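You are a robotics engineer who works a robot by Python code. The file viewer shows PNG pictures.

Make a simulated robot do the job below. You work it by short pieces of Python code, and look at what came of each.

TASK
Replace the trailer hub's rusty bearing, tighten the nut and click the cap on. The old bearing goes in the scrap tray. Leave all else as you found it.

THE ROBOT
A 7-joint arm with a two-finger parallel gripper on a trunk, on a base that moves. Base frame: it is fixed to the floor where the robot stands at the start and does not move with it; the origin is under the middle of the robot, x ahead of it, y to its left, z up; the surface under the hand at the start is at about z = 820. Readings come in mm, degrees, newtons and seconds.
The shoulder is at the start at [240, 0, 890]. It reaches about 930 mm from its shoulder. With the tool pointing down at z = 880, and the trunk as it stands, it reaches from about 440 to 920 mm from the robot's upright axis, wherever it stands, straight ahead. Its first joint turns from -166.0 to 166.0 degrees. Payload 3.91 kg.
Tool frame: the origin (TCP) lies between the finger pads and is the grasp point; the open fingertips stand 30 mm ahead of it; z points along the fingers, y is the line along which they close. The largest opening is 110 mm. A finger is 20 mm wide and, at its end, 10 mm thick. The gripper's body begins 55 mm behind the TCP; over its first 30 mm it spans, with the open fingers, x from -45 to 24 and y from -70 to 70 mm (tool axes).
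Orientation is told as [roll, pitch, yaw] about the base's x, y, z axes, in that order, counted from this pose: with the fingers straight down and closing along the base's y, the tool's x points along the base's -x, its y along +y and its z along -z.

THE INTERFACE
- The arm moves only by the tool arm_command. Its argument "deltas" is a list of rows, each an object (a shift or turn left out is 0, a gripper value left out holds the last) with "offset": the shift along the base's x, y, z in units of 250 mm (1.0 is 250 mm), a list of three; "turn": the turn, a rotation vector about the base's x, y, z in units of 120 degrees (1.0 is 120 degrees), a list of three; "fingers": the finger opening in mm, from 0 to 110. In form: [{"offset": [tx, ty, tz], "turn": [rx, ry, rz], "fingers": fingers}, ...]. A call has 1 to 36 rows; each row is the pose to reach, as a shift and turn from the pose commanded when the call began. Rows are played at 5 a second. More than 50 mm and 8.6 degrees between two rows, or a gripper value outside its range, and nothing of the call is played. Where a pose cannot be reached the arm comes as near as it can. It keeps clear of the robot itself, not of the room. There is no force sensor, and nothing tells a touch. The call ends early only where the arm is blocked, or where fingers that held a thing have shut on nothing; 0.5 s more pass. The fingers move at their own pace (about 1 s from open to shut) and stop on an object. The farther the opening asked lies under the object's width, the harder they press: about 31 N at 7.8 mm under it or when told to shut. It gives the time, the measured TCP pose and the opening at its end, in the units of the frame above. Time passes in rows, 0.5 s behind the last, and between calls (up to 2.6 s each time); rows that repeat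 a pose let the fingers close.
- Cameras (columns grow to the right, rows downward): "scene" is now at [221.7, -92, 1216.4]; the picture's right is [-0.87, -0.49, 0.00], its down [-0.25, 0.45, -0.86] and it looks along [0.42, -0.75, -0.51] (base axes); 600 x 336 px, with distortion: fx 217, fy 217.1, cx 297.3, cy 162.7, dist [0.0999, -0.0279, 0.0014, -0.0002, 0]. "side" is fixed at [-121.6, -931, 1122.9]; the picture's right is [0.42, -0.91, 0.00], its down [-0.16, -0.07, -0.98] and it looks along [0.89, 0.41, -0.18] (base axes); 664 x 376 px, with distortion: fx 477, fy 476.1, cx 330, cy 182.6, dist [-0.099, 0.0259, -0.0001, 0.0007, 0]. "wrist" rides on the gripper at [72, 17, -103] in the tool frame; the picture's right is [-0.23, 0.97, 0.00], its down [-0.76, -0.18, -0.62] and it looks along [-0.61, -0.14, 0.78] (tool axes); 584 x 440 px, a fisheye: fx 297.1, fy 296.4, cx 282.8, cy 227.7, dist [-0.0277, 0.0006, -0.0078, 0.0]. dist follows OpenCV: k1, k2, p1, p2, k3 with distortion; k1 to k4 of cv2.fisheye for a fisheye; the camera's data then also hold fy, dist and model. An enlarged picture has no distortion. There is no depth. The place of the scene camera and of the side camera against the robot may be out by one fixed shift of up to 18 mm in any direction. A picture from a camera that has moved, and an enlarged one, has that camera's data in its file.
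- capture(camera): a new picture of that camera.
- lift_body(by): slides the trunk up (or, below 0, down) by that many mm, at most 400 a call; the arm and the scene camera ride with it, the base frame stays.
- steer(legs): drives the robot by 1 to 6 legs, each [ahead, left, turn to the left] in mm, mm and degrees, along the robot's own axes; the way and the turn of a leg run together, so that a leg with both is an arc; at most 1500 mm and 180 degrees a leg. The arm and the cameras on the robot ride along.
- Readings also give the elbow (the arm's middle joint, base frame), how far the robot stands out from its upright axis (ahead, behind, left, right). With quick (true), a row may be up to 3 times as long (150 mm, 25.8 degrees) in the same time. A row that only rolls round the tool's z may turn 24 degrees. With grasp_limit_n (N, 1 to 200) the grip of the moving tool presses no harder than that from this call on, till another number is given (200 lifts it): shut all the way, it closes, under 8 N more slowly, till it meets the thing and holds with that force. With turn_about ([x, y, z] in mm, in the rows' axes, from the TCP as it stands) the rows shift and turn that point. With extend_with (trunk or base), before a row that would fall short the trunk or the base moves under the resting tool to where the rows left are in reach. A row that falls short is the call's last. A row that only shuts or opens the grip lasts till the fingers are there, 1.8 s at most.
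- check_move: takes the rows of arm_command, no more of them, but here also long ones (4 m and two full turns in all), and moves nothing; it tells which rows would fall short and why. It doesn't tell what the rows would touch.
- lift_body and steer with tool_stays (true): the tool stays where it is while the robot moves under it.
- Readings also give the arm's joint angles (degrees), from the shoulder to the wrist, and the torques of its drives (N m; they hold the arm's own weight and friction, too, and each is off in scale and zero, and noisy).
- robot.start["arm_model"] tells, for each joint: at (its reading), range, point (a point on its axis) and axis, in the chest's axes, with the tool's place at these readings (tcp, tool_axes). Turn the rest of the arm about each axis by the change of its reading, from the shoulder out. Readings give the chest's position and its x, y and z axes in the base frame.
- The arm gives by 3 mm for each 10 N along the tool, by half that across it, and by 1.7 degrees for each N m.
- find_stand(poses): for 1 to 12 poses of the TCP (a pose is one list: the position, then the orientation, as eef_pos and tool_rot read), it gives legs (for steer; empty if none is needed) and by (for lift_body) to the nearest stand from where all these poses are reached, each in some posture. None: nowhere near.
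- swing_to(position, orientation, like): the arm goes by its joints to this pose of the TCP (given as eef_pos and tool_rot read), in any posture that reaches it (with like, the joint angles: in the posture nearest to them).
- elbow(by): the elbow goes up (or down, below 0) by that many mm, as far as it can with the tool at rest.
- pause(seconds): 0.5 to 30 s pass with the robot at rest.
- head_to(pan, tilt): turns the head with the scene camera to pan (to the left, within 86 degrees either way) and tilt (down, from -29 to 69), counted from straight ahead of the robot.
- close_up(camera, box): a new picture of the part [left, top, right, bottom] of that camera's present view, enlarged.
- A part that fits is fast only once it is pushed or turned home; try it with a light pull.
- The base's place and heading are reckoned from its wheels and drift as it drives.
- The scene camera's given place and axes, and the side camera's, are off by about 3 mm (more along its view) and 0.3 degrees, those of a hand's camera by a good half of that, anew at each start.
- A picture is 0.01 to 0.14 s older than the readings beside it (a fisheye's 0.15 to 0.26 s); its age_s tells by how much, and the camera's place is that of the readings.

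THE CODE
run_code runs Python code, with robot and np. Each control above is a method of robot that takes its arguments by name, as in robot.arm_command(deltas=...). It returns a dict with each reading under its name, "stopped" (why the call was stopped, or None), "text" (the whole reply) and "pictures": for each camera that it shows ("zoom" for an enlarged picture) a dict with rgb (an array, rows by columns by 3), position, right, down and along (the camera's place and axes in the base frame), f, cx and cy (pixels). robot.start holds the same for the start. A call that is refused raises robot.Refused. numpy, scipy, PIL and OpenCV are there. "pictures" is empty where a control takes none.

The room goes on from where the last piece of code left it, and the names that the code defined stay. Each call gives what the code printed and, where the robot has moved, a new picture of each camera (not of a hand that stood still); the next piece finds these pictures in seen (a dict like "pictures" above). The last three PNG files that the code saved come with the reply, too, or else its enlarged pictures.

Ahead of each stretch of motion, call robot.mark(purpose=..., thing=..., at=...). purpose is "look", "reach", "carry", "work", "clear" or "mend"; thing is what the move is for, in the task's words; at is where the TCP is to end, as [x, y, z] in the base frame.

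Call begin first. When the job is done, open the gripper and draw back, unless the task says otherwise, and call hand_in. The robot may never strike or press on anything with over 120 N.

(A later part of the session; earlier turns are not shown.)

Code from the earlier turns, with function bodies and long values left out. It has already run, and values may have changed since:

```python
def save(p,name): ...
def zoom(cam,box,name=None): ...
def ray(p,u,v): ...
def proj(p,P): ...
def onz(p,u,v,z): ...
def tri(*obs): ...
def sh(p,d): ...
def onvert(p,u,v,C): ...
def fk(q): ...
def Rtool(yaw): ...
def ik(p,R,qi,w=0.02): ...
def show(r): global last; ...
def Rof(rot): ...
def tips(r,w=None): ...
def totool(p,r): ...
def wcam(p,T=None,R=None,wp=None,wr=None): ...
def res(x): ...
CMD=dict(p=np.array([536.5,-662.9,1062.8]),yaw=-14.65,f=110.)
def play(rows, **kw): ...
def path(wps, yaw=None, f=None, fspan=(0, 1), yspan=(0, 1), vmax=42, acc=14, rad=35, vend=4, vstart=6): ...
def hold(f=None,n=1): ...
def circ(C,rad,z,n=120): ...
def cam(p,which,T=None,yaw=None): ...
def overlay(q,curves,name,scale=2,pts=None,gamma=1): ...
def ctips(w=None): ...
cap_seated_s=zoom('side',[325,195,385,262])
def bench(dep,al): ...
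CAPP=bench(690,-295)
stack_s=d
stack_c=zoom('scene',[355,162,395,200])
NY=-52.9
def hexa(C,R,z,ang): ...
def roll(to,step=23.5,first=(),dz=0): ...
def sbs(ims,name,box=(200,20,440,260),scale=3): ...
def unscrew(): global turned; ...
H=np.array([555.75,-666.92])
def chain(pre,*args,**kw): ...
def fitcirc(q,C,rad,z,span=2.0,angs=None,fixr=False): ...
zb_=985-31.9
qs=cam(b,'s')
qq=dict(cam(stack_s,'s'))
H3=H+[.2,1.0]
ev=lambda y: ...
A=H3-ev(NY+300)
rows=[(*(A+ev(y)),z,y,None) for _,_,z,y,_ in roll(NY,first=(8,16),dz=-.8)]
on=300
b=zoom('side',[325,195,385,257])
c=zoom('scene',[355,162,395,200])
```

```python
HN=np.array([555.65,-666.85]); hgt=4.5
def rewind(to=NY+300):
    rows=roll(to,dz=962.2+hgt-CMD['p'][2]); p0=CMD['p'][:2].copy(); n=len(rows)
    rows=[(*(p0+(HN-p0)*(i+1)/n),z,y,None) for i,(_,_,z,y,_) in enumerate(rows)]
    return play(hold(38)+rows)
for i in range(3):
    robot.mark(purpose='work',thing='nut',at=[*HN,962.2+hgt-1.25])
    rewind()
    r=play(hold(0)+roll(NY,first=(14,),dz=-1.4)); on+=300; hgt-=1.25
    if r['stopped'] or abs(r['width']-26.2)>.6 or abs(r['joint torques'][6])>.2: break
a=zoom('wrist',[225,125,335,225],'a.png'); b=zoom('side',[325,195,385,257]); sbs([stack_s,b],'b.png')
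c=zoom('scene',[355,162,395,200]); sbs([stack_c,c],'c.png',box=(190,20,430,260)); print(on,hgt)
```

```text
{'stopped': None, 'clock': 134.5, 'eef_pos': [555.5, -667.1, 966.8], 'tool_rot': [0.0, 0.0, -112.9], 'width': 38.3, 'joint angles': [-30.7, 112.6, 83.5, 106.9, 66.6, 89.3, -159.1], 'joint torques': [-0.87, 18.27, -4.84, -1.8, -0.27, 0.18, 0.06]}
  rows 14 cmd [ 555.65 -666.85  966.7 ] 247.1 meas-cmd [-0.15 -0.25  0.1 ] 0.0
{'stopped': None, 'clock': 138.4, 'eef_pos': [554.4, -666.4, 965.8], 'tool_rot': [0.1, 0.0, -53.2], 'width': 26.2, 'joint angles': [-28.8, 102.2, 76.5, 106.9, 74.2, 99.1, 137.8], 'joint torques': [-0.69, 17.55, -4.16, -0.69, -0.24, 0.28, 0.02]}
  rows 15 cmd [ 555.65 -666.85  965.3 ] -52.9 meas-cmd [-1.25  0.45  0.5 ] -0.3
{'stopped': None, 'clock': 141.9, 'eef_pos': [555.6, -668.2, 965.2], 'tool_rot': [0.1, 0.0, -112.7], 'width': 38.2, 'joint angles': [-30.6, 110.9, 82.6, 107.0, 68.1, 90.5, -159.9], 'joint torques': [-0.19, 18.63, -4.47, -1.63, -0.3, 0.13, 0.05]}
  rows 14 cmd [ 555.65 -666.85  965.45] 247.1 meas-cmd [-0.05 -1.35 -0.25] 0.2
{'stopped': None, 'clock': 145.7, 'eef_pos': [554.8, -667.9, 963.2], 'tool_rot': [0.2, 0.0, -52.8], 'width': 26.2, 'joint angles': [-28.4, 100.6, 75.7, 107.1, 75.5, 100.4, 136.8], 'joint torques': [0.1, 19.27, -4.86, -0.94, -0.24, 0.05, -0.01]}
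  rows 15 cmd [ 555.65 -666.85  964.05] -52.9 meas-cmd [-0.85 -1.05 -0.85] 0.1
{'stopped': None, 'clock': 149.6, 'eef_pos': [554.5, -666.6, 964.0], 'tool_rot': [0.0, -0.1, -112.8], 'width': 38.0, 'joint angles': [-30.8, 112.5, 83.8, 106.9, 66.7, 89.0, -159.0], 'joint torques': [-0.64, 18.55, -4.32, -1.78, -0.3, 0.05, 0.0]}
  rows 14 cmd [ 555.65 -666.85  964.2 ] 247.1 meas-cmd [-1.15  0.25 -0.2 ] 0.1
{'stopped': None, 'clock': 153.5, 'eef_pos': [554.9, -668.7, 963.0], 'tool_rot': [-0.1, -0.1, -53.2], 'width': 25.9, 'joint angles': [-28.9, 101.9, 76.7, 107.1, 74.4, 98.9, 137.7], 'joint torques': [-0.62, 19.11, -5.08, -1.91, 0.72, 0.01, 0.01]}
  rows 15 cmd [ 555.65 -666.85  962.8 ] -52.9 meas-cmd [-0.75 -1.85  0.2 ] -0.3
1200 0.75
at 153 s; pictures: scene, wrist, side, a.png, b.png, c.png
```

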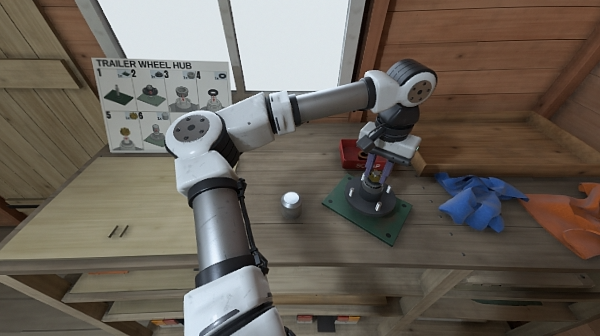

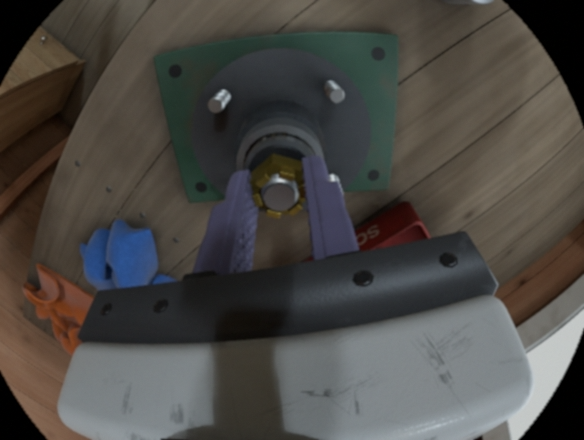

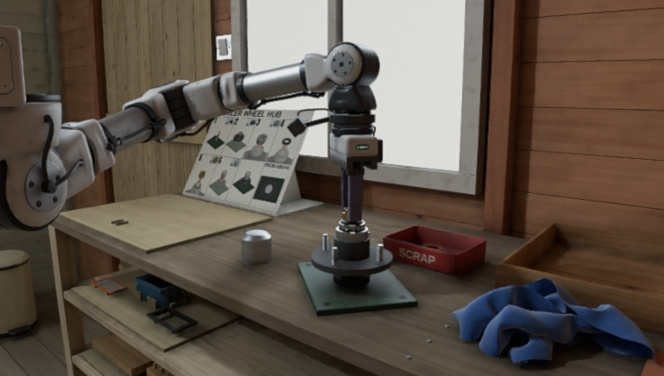

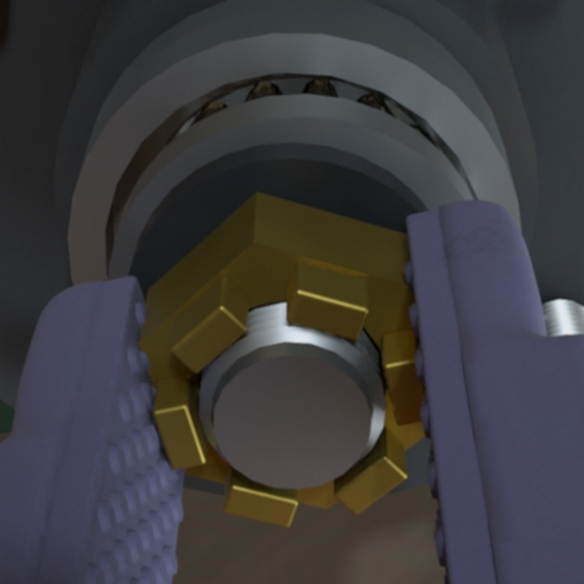

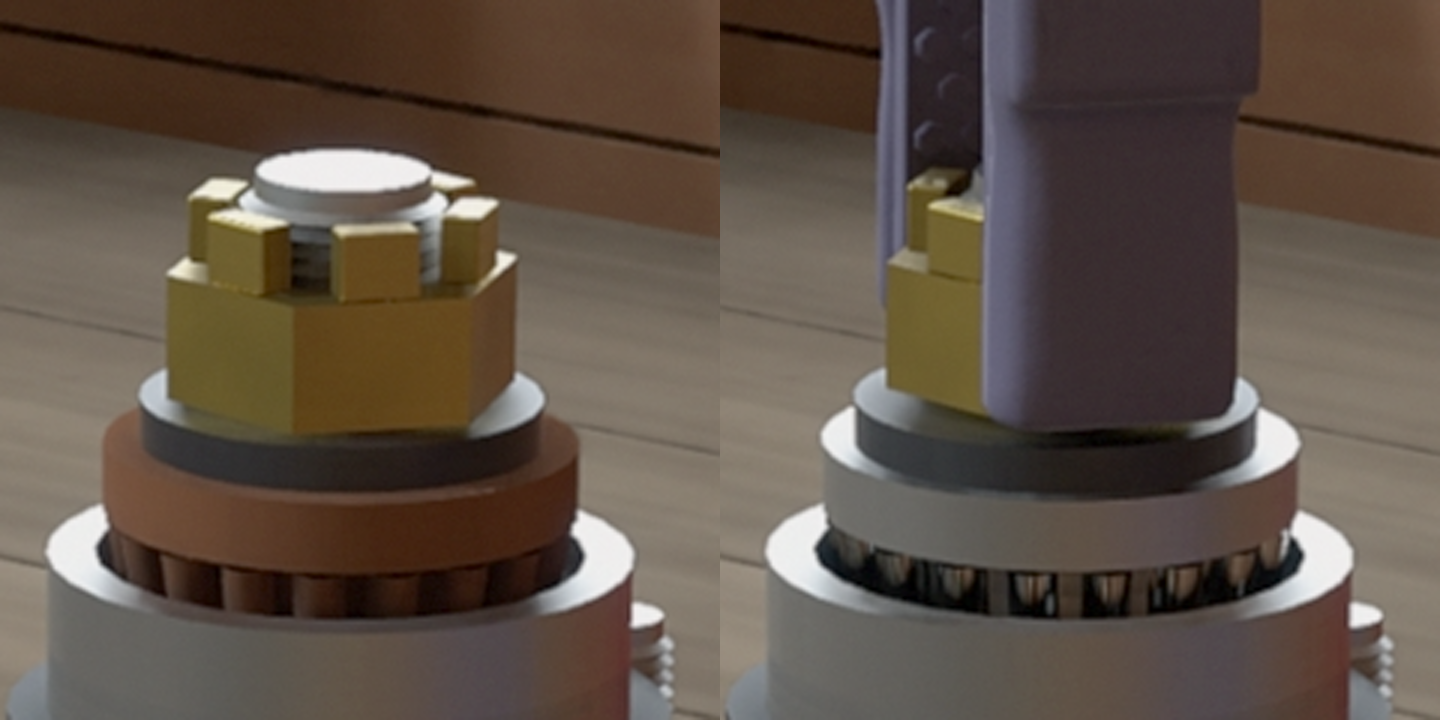

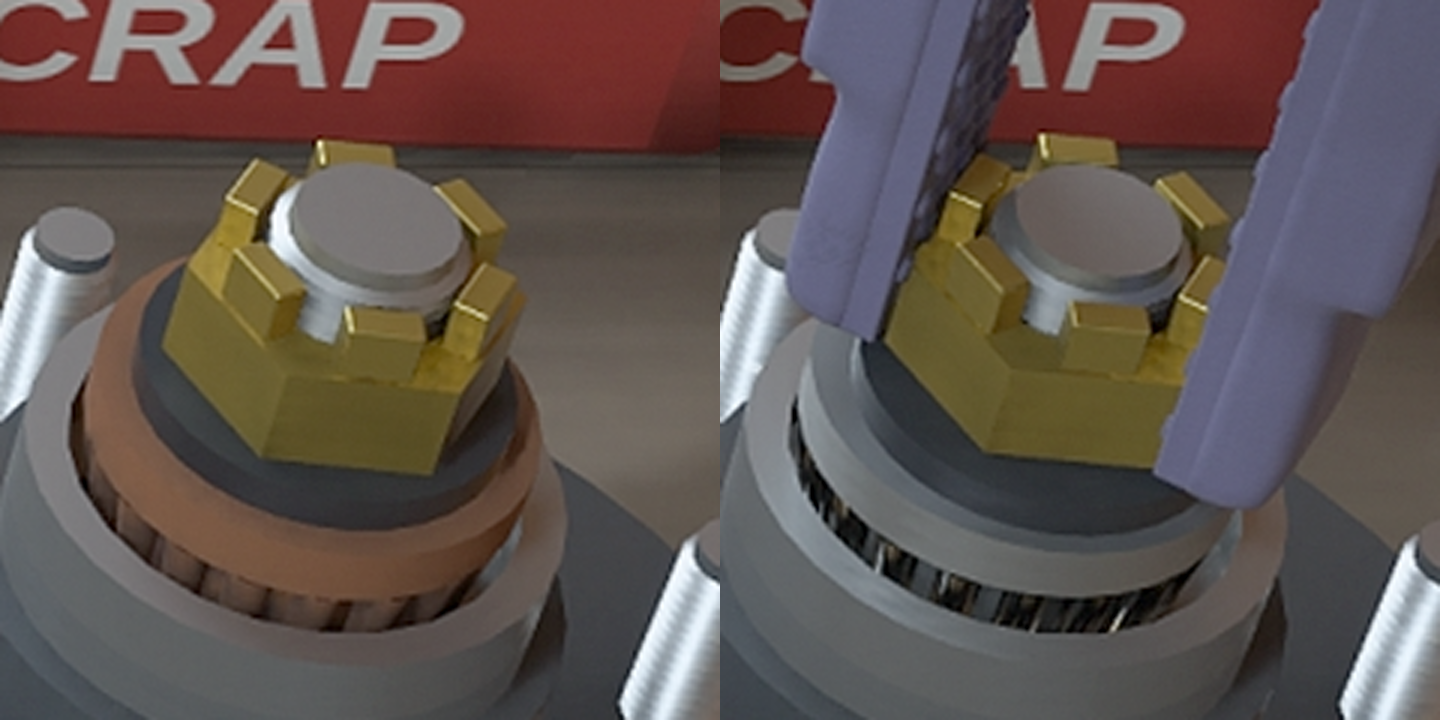

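```python
hgt=1.0
robot.mark(purpose='work',thing='nut',at=[*HN,962.2])
rewind()
r=play(hold(0)+roll(NY+300-200,first=(14,),dz=-.85)); on+=200
while on<1490 and not r['stopped'] and abs(r['joint torques'][6])<.2 and r['width']<26.8:
    r=play(roll(CMD['yaw']-14,step=7.1,dz=-.05)); on+=14
print(on)
a=zoom('wrist',[225,125,335,225],'a.png'); b=zoom('side',[325,195,385,257]); sbs([stack_s,b],'b.png')
c=zoom('scene',[355,162,395,200]); sbs([stack_c,c],'c.png',box=(190,20,430,260))
```

```text
{'stopped': None, 'clock': 157.0, 'eef_pos': [555.3, -668.4, 963.1], 'tool_rot': [0.2, 0.0, -112.5], 'width': 37.9, 'joint angles': [-30.8, 112.5, 84.0, 107.2, 66.9, 88.8, -159.3], 'joint torques': [-0.81, 18.74, -4.56, -1.51, -0.27, 0.2, 0.06]}
  rows 14 cmd [ 555.65 -666.85  963.2 ] 247.1 meas-cmd [-0.35 -1.55 -0.1 ] 0.4
{'stopped': None, 'clock': 159.9, 'eef_pos': [553.7, -669.6, 961.7], 'tool_rot': [0.1, 0.2, 46.7], 'width': 26.5, 'joint angles': [-28.6, 101.4, 76.4, 107.0, 74.8, 99.3, 37.7], 'joint torques': [-1.73, 19.33, -4.62, -1.62, 0.79, 0.5, 0.05]}
  rows 10 cmd [ 555.65 -666.85  962.35] 47.1 meas-cmd [-1.95 -2.75 -0.65] -0.4
{'stopped': None, 'clock': 160.6, 'eef_pos': [553.5, -669.4, 961.6], 'tool_rot': [0.1, 0.0, 32.8], 'width': 26.5, 'joint angles': [-29.1, 103.4, 77.9, 107.0, 73.3, 97.3, 52.1], 'joint torques': [-1.99, 19.96, -4.69, -1.66, 0.93, 0.46, 0.09]}
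  rows 2 cmd [ 555.65 -666.85  962.3 ] 33.1 meas-cmd [-2.15 -2.55 -0.7 ] -0.3
{'stopped': None, 'clock': 161.3, 'eef_pos': [553.4, -669.2, 961.6], 'tool_rot': [0.1, 0.2, 19.4], 'width': 26.5, 'joint angles': [-28.9, 102.2, 77.0, 107.1, 74.2, 98.5, 65.3], 'joint torques': [-1.77, 19.06, -4.69, -1.54, 0.73, 0.67, 0.2]}
  rows 2 cmd [ 555.65 -666.85  962.25] 19.1 meas-cmd [-2.25 -2.35 -0.65] 0.3
1428
at 161 s; pictures: scene, wrist, side, a.png, b.png, c.png
```

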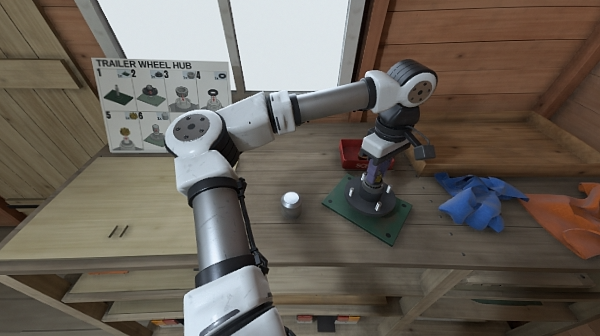

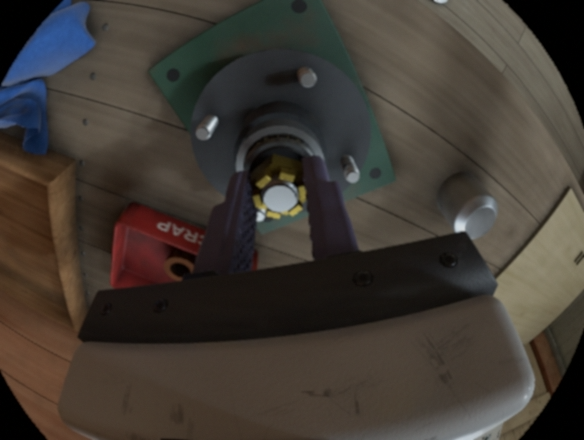

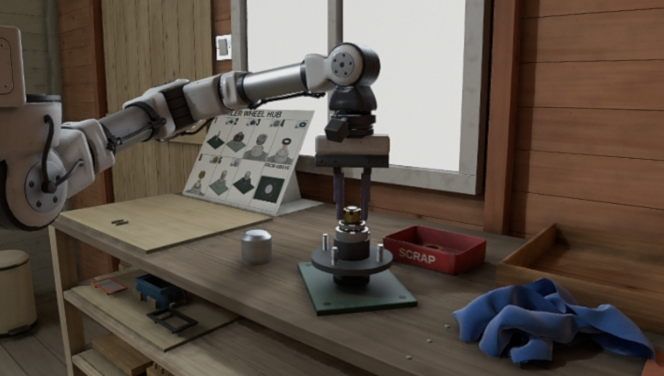

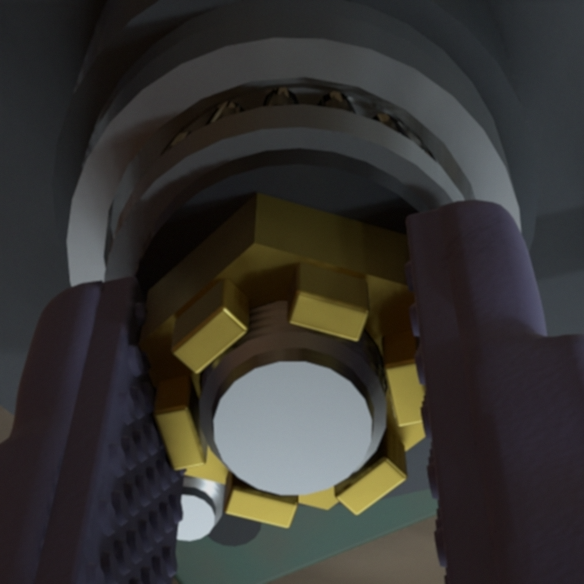

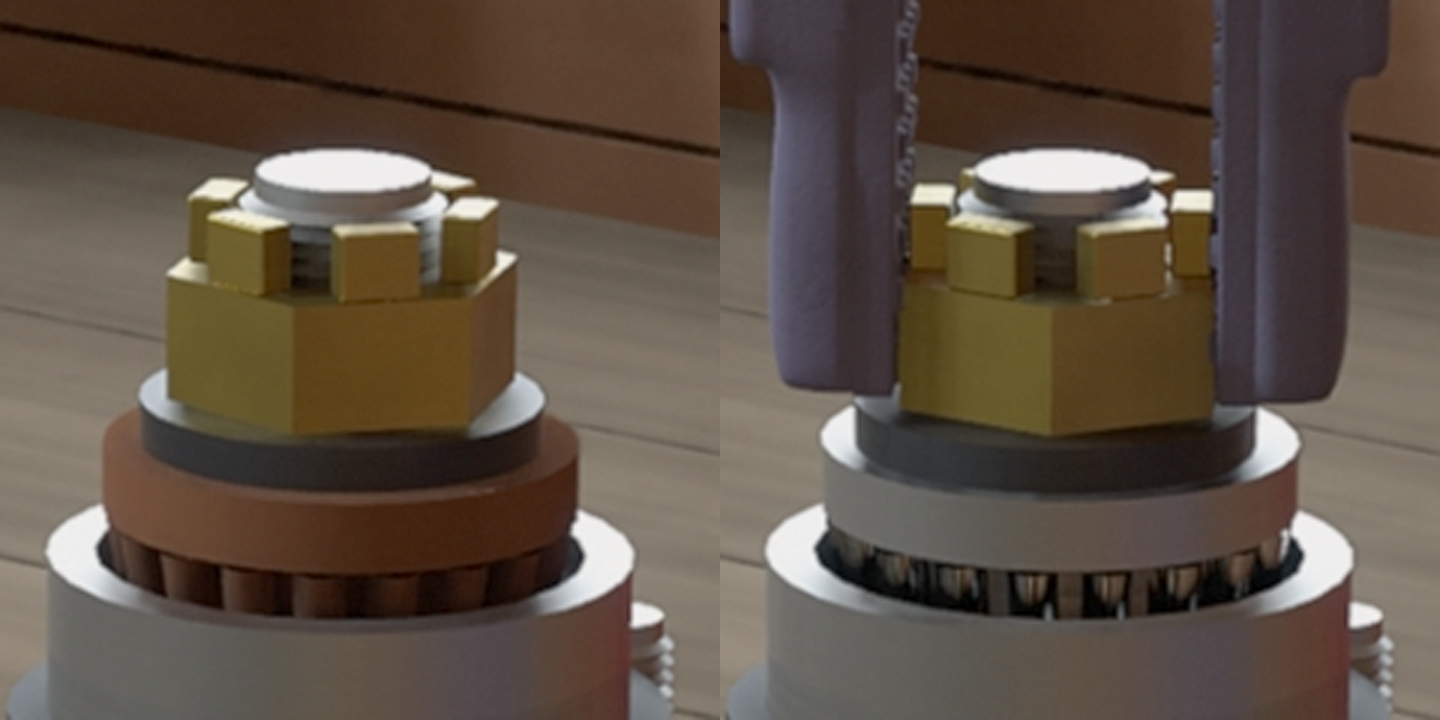

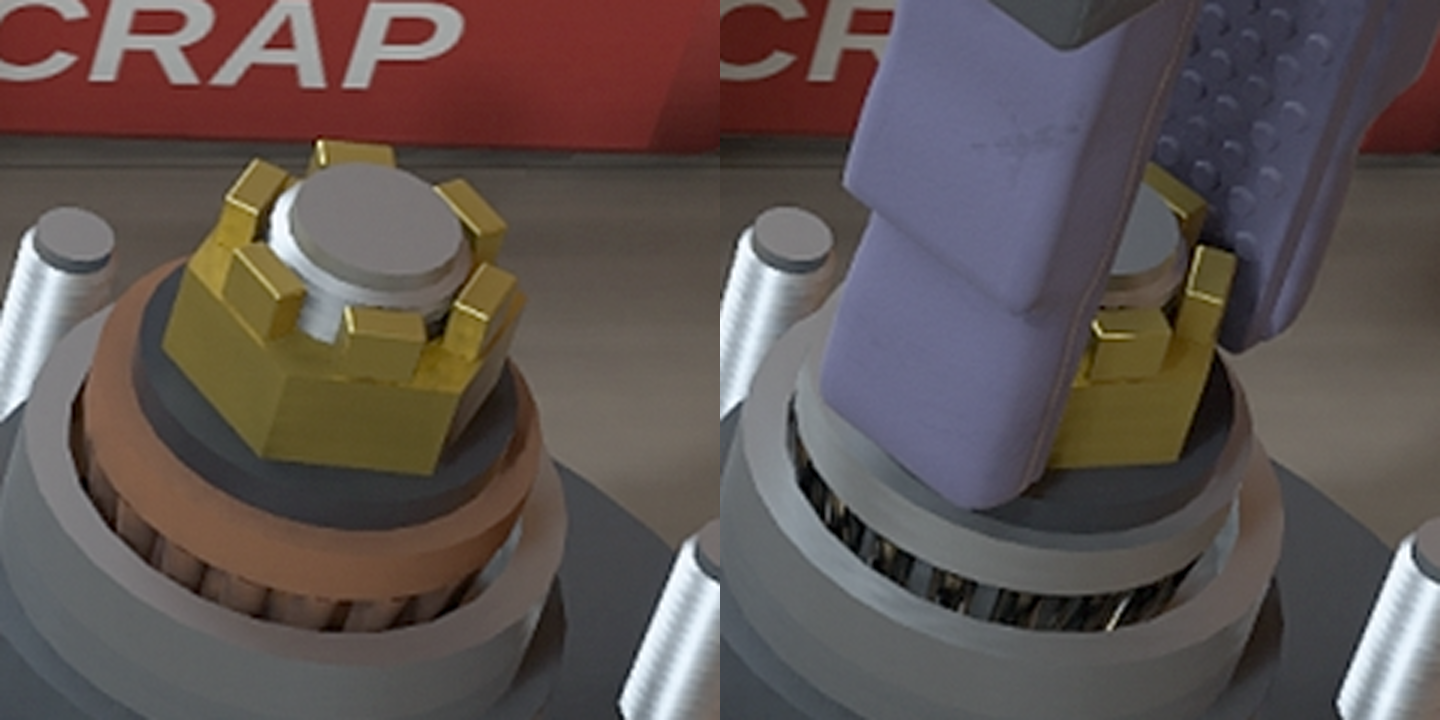

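```python
r=play(roll(CMD['yaw']-12,step=6.1)); on+=12
while on<1480 and not r['stopped'] and abs(r['joint torques'][6])<.9 and r['width']<27.2:
    r=play(roll(CMD['yaw']-5,step=5.1)); on+=5
print(on)
a=zoom('wrist',[225,125,335,225],'a.png'); b=zoom('side',[325,195,385,257]); sbs([stack_s,b],'b.png')
c=zoom('scene',[355,162,395,200]); sbs([stack_c,c],'c.png',box=(190,20,430,260))
```

```text
{'stopped': None, 'clock': 162.0, 'eef_pos': [554.2, -668.5, 962.5], 'tool_rot': [0.1, 0.1, 7.3], 'width': 26.5, 'joint angles': [-28.6, 101.2, 76.3, 107.2, 74.9, 99.5, 77.0], 'joint torques': [-1.74, 19.24, -4.81, -1.42, 0.79, 0.63, 0.29]}
  rows 2 cmd [ 555.65 -666.85  962.25] 7.1 meas-cmd [-1.45 -1.65  0.25] 0.2
{'stopped': None, 'clock': 162.5, 'eef_pos': [554.7, -668.6, 961.9], 'tool_rot': [-0.1, 0.3, 3.1], 'width': 26.7, 'joint angles': [-28.6, 100.8, 76.0, 107.1, 75.2, 99.8, 81.0], 'joint torques': [-0.78, 19.35, -5.05, -0.99, 0.25, 0.79, 0.79]}
  rows 1 cmd [ 555.65 -666.85  962.25] 2.1 meas-cmd [-0.95 -1.75 -0.35] 1.0
{'stopped': None, 'clock': 163.0, 'eef_pos': [555.7, -668.0, 961.7], 'tool_rot': [-0.1, 0.1, -1.8], 'width': 27.7, 'joint angles': [-29.2, 103.3, 77.9, 107.0, 73.4, 97.3, 86.9], 'joint torques': [0.26, 19.48, -4.79, -0.65, -0.58, 0.42, 0.74]}
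  rows 1 cmd [ 555.65 -666.85  962.25] -2.9 meas-cmd [ 0.05 -1.15 -0.55] 1.1
1450
at 163 s; pictures: scene, wrist, side, a.png, b.png, c.png
```

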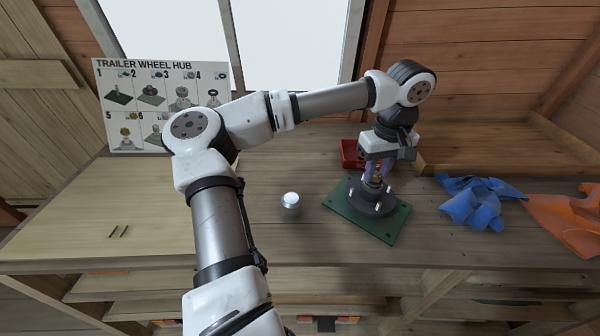

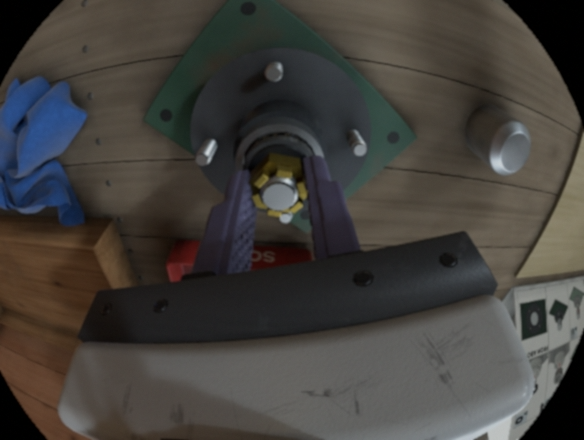

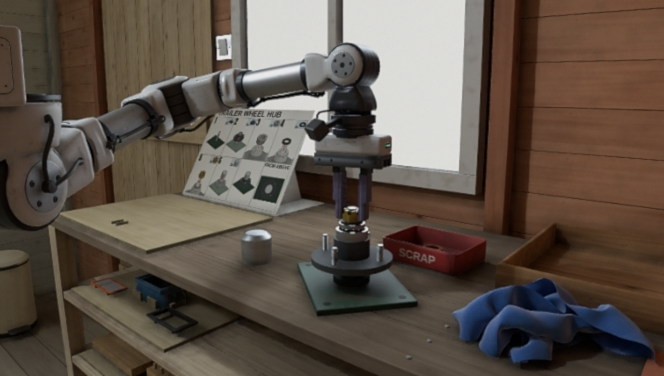

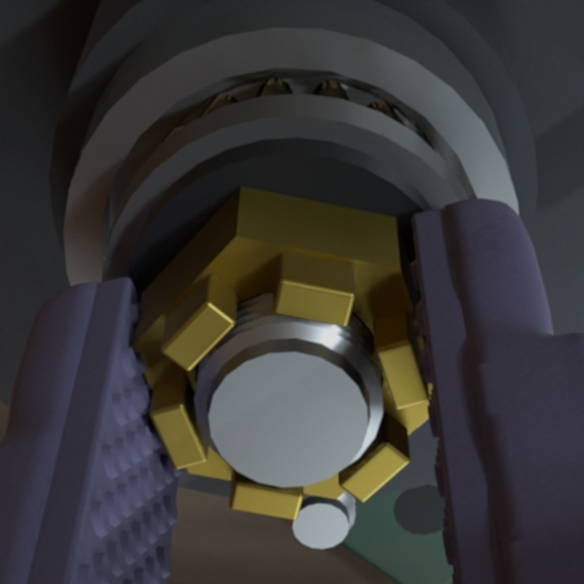

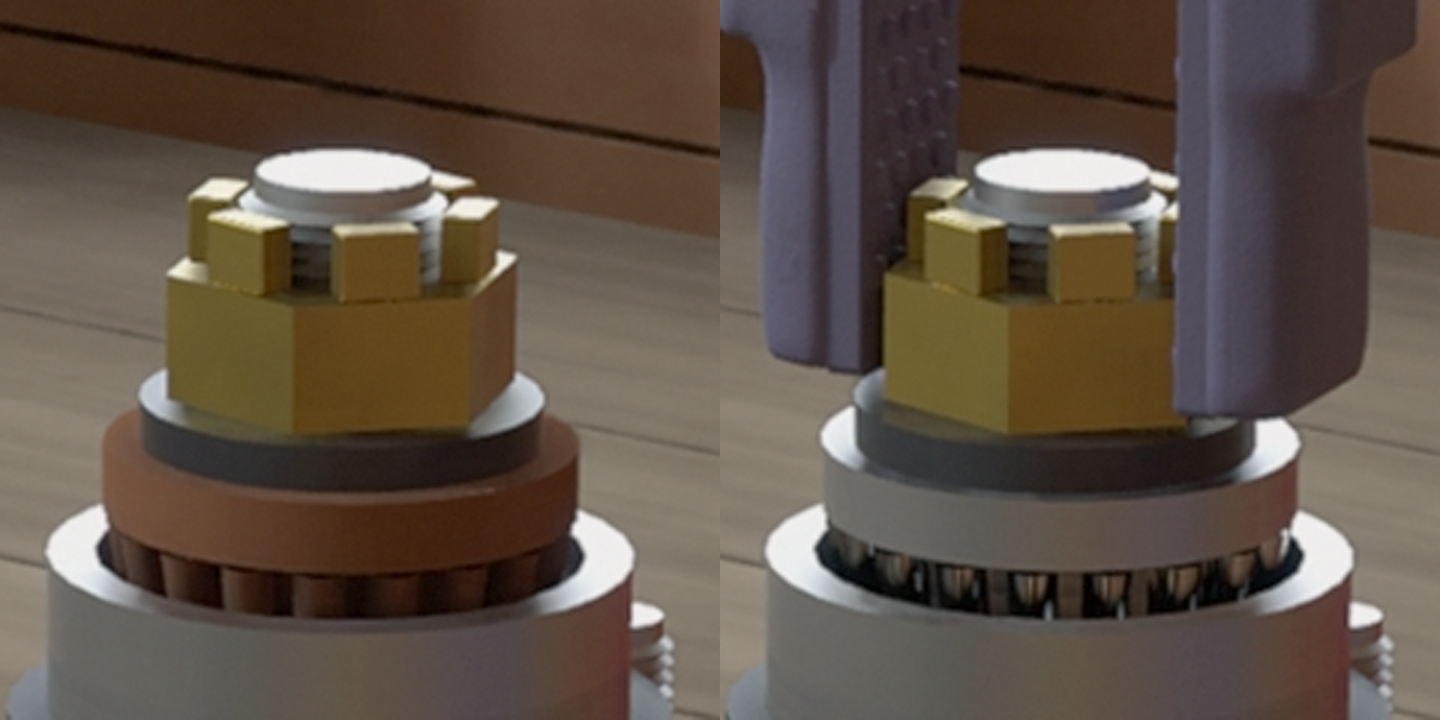

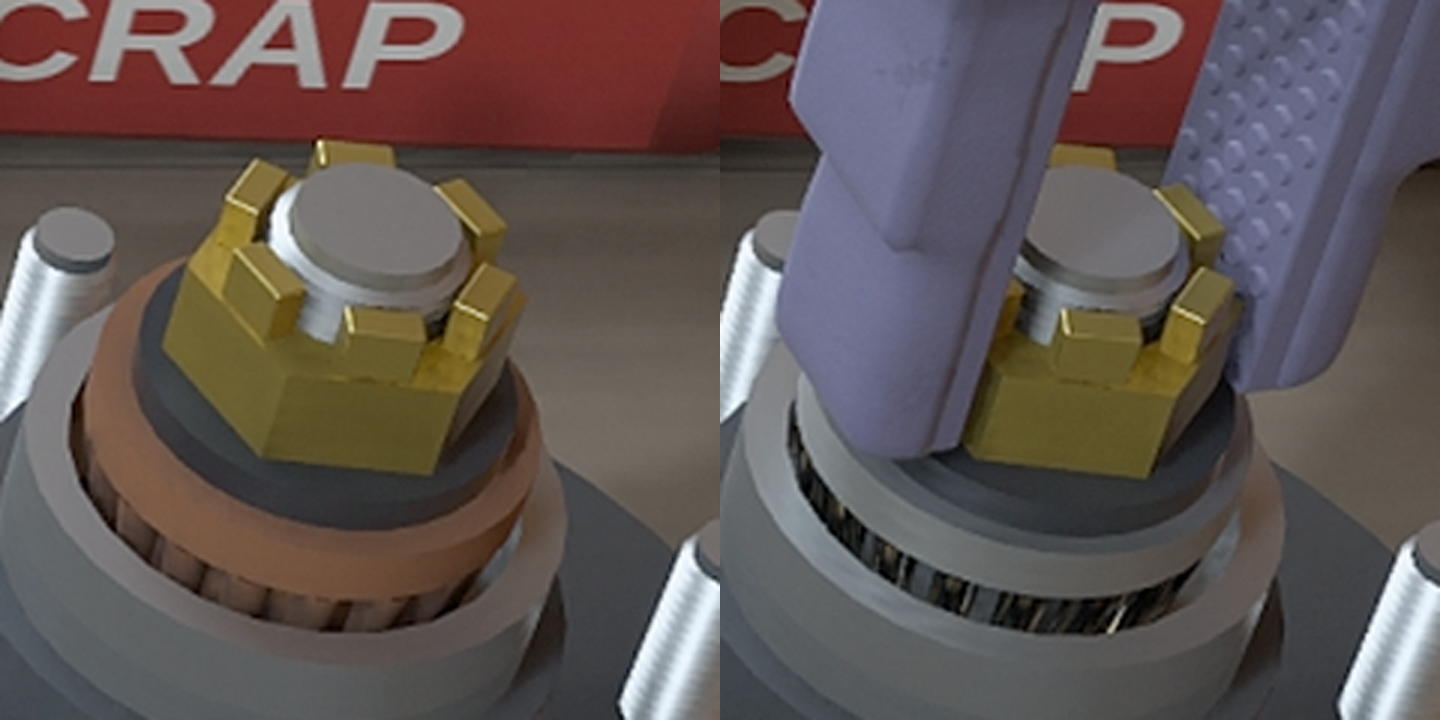

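```python
robot.mark(purpose='clear',thing='nut',at=[*HN,962.3])
r=play(hold(42))
CY=20.; CZ=864.
robot.mark(purpose='reach',thing='cap',at=[*CAPP,CZ])
r=play(path([[*HN,1020],[*CAPP,985],[*CAPP,CZ]],yaw=CY,yspan=(.15,.75),f=76,fspan=(.0,1),rad=30,vend=1))
robot.pause(seconds=0.5)
a=zoom('wrist',[180,100,380,300]); b=zoom('side',[325,195,385,257]); sbs([stack_s,b],'b.png'); final_stack=b
q=cam(a,'w'); up_=CMD['yaw']-194
print(fitcirc(q,CAPP,19.8,874,span=2.5,angs=np.arange(up_-140,up_+140,3)),fitcirc(q,CAPP,28,820.6,span=2.5,angs=np.arange(up_-60,up_+60,2),fixr=True),CAPP)
overlay(q,[circ(CAPP,19.8,874),circ(CAPP,28,865.6),circ(CAPP,28,820.6)],'a.png',gamma=.8)
```

```text
{'stopped': None, 'clock': 163.8, 'eef_pos': [555.6, -667.7, 961.8], 'tool_rot': [-0.1, 0.2, -2.8], 'width': 42.8, 'joint angles': [-29.2, 103.2, 77.8, 107.0, 73.5, 97.3, 87.9], 'joint torques': [-0.14, 19.08, -4.64, -1.05, -0.19, 0.1, 0.06]}
  rows 1 cmd [ 555.65 -666.85  962.25] -2.9 meas-cmd [-0.05 -0.85 -0.45] 0.1
{'stopped': None, 'clock': 166.8, 'eef_pos': [592.6, -461.4, 864.5], 'tool_rot': [0.0, 0.0, 20.0], 'width': 75.7, 'joint angles': [-63.2, 96.7, 85.8, 124.2, 82.1, 89.6, 84.1], 'joint torques': [-0.76, 16.97, -4.56, -0.24, -0.19, 0.11, -0.03]}
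  rows 13 cmd [ 592.3  -460.52  864.  ] 20.0 meas-cmd [ 0.3  -0.88  0.5 ] 0.0
(array([ 592.26, -461.43,   19.14]), 85, 94) (array([ 592.34, -461.  ,   28.  ]), 52, 60) [ 592.3  -460.52]
at 167 s; pictures: scene, wrist, side, b.png, a.png
```

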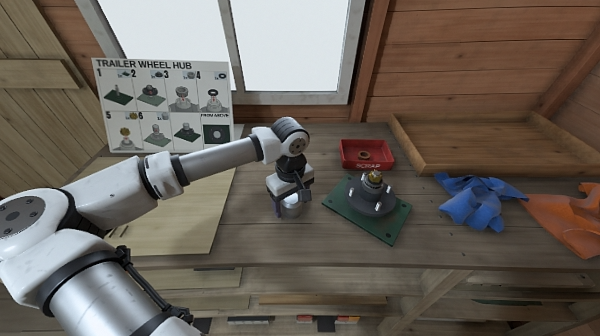

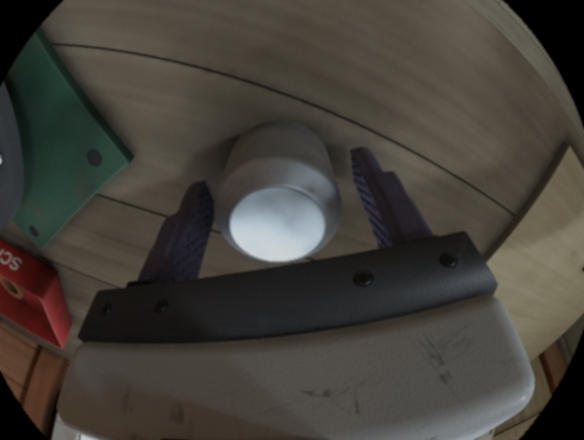

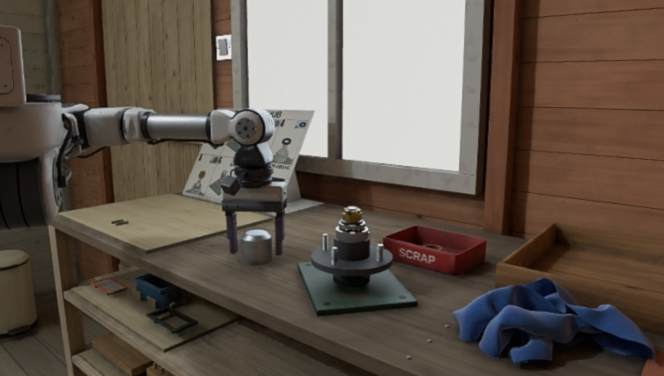

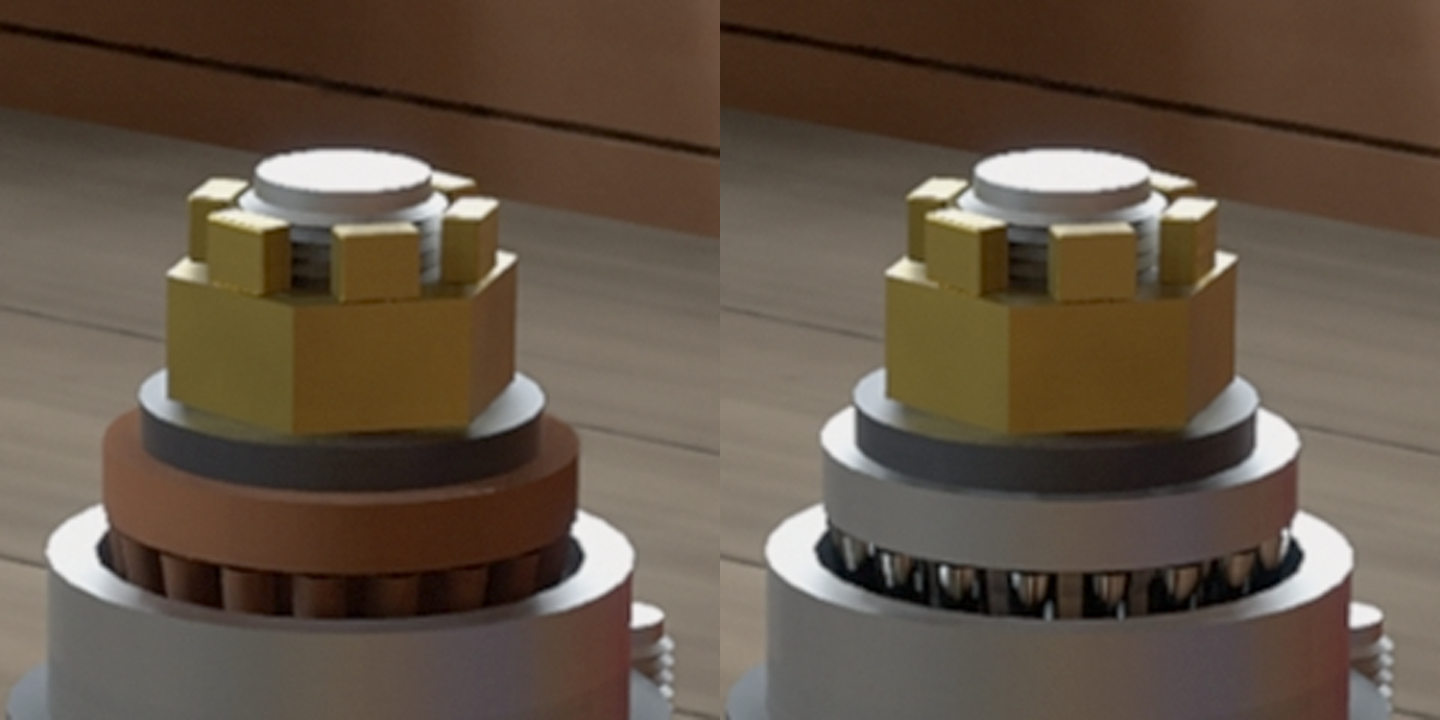

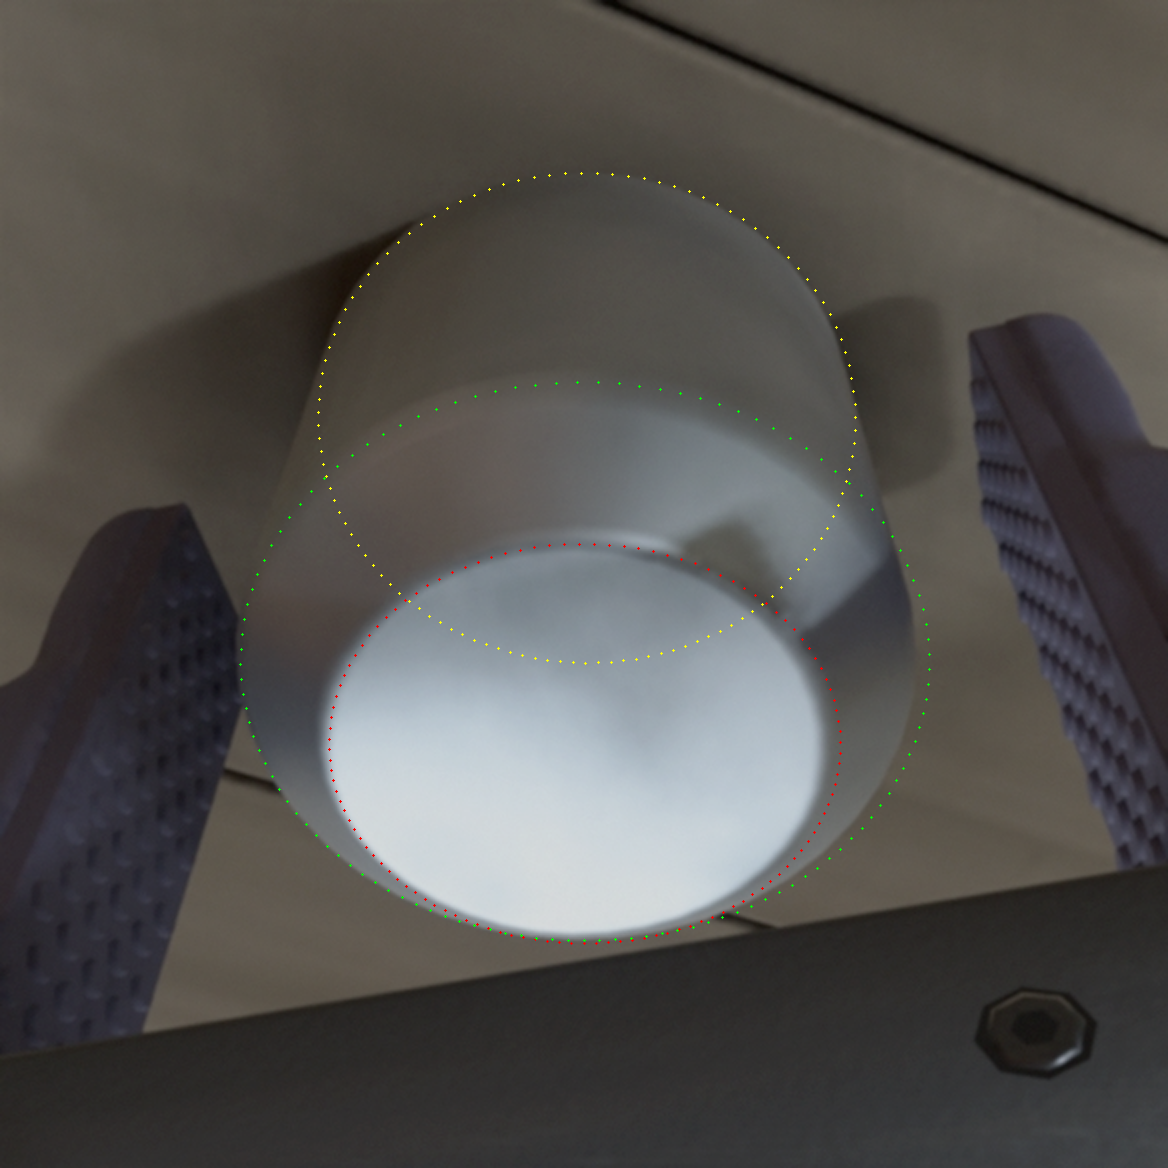

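```python
r=play(hold(0)); assert 53<r['width']<57
robot.mark(purpose='carry',thing='cap',at=[*HN,945.5])
r=play(path([[*CAPP,1015],[*HN,1052],[*HN,963]],rad=32,vend=1))
robot.pause(seconds=0.5)
a=zoom('wrist',[180,70,380,270]); b=zoom('side',[325,195,385,257]); c=zoom('scene',[352,162,398,205])
q=cam(a,'w')
print('top',fitcirc(q,HN,19.2,972.5,span=2,angs=np.arange(up_-140,up_+140,3)),'rim',fitcirc(q,HN,28,919.2,span=1.5,angs=np.arange(up_-60,up_+60,2),fixr=True),'hub',fitcirc(q,HN,28.5,901.5,span=1.5,angs=np.arange(up_-45,up_+45,2),fixr=True),HN)
cv_=[circ(HN,19.8,972.5),circ(HN,28,919.2),circ(HN,28.5,901.7)]
overlay(q,cv_,'a.png',gamma=.7); overlay(cam(b,'s'),cv_,'b.png',gamma=.7); overlay(cam(c,'c'),cv_,'c.png',gamma=.7)
```

```text
{'stopped': None, 'clock': 168.7, 'eef_pos': [592.6, -461.4, 864.9], 'tool_rot': [0.0, -0.1, 20.0], 'width': 54.9, 'joint angles': [-63.2, 96.8, 85.7, 124.2, 82.1, 89.6, 84.1], 'joint torques': [-0.56, 16.82, -4.5, -0.18, -0.2, 0.12, 0.02]}
  rows 1 cmd [ 592.3  -460.52  864.  ] 20.0 meas-cmd [ 0.3  -0.88  0.9 ] 0.0
{'stopped': None, 'clock': 172.0, 'eef_pos': [554.9, -669.1, 963.1], 'tool_rot': [0.0, 0.0, 20.0], 'width': 54.9, 'joint angles': [-29.9, 107.5, 80.6, 107.1, 70.6, 93.4, 66.2], 'joint torques': [-0.55, 19.38, -5.16, -1.49, -0.33, 0.16, 0.04]}
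  rows 14 cmd [ 555.65 -666.85  963.  ] 20.0 meas-cmd [-0.75 -2.25  0.1 ] 0.0
top (array([ 555.5 , -666.73,   19.2 ]), 73, 94) rim (array([ 555.53, -666.89,   28.  ]), 57, 60) hub (array([ 555.63, -666.33,   28.5 ]), 44, 45) [ 555.65 -666.85]
at 172 s; pictures: scene, wrist, side, a.png, b.png, c.png
```

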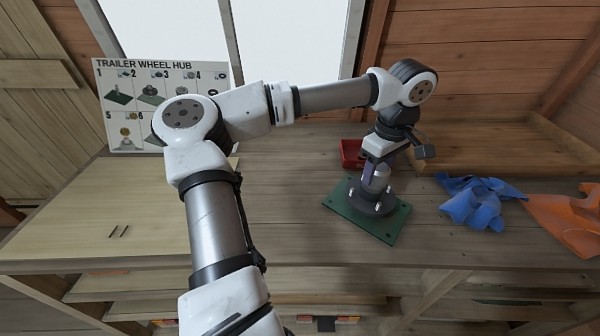

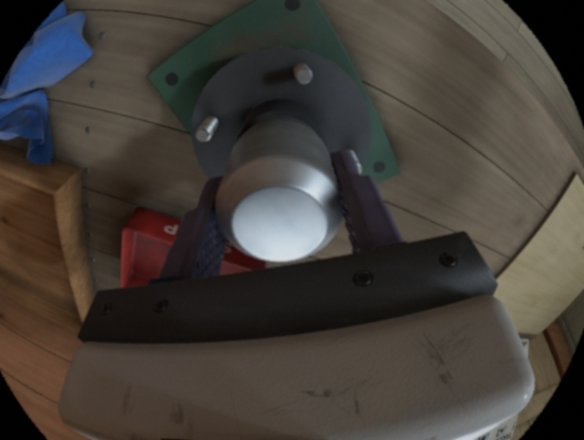

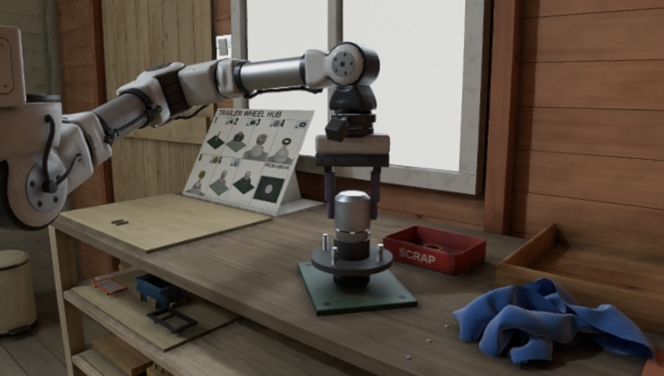

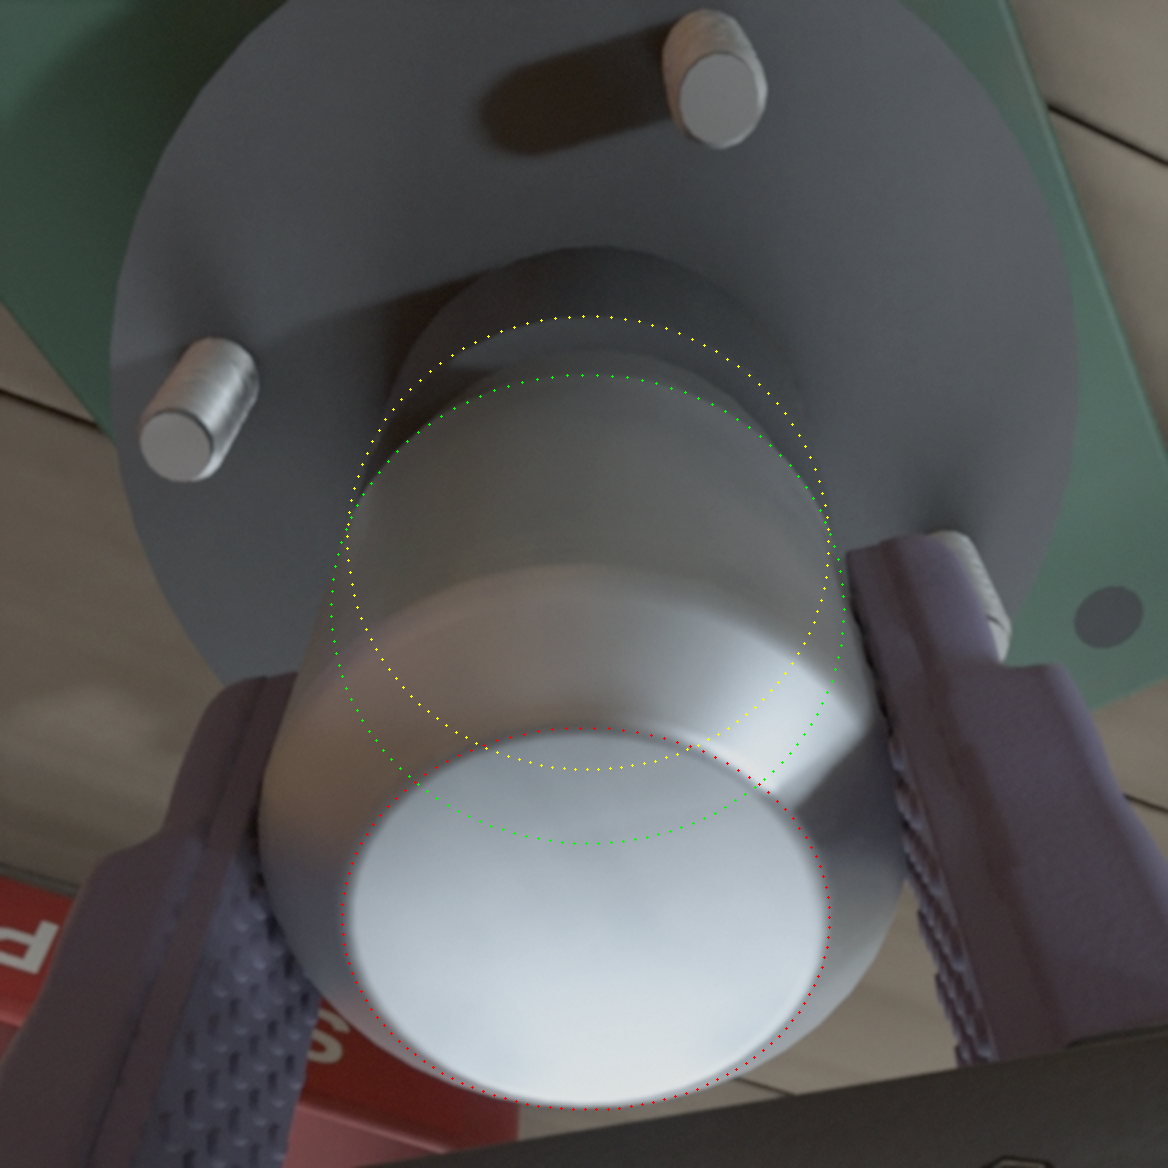

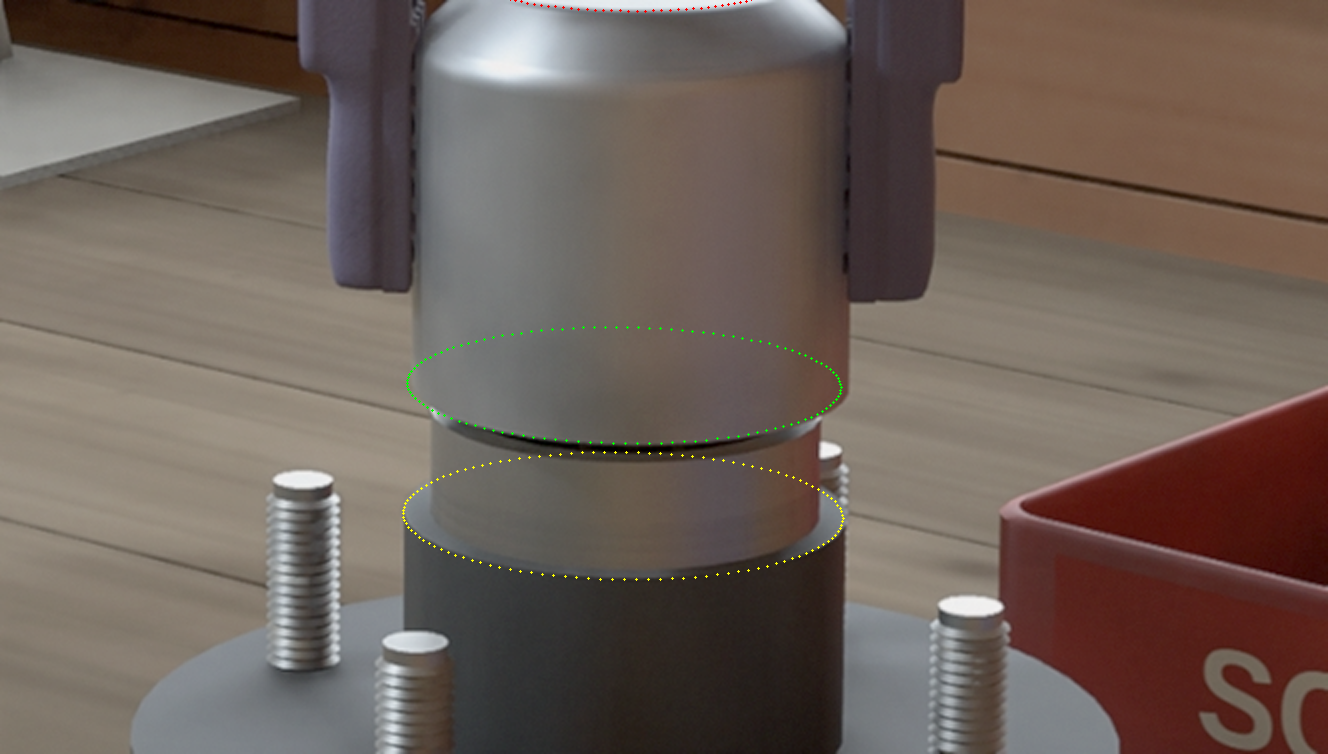

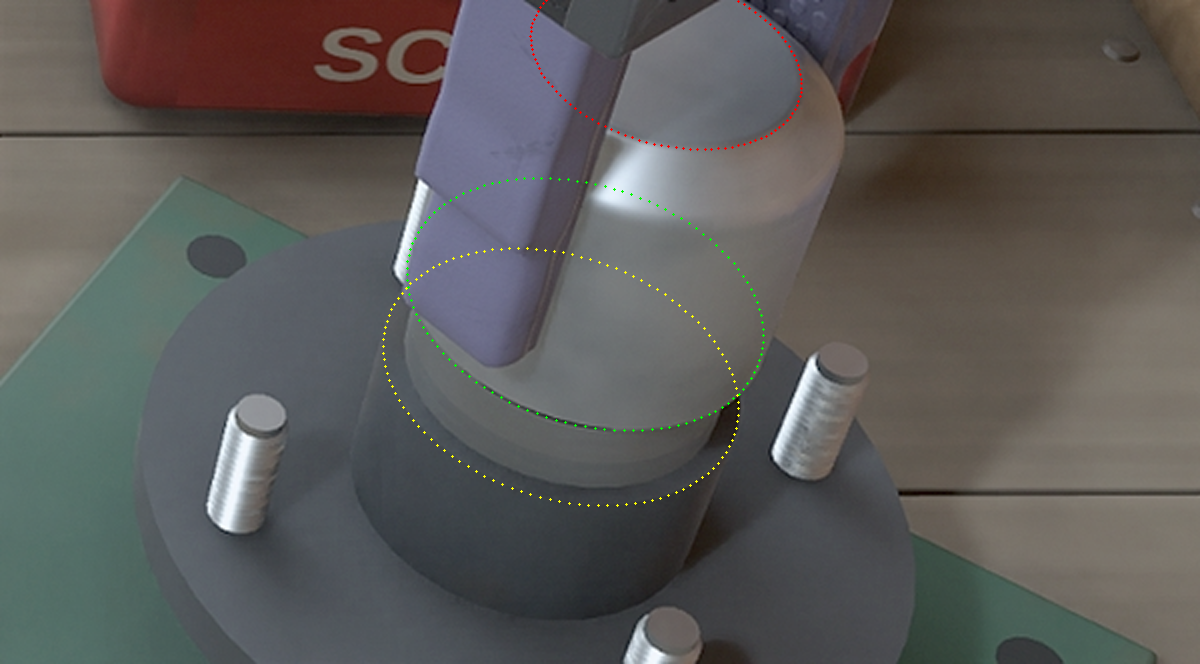

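```python
HC=HN+[.05,.55]
robot.mark(purpose='work',thing='cap',at=[*HC,935])
r=play([(*HC,z,CY,None) for z in(962,959,955,951,947.5,944,941,938,935)])
a=zoom('wrist',[180,70,380,270],'a.png'); b=zoom('side',[325,195,385,257]); sbs([cap_seated_s,b],'b.png',box=(180,30,450,330),scale=3)
```

```text
{'stopped': None, 'clock': 174.4, 'eef_pos': [555.8, -667.3, 945.2], 'tool_rot': [-0.2, -0.3, 19.9], 'width': 54.9, 'joint angles': [-30.0, 106.3, 82.3, 108.2, 72.4, 92.0, 65.9], 'joint torques': [-1.32, 10.14, 1.44, 1.25, -0.46, 0.25, -0.01]}
  rows 9 cmd [ 555.7 -666.3  935. ] 20.0 meas-cmd [ 0.1 -1.  10.2] -0.1
at 174 s; pictures: scene, wrist, side, a.png, b.png
```

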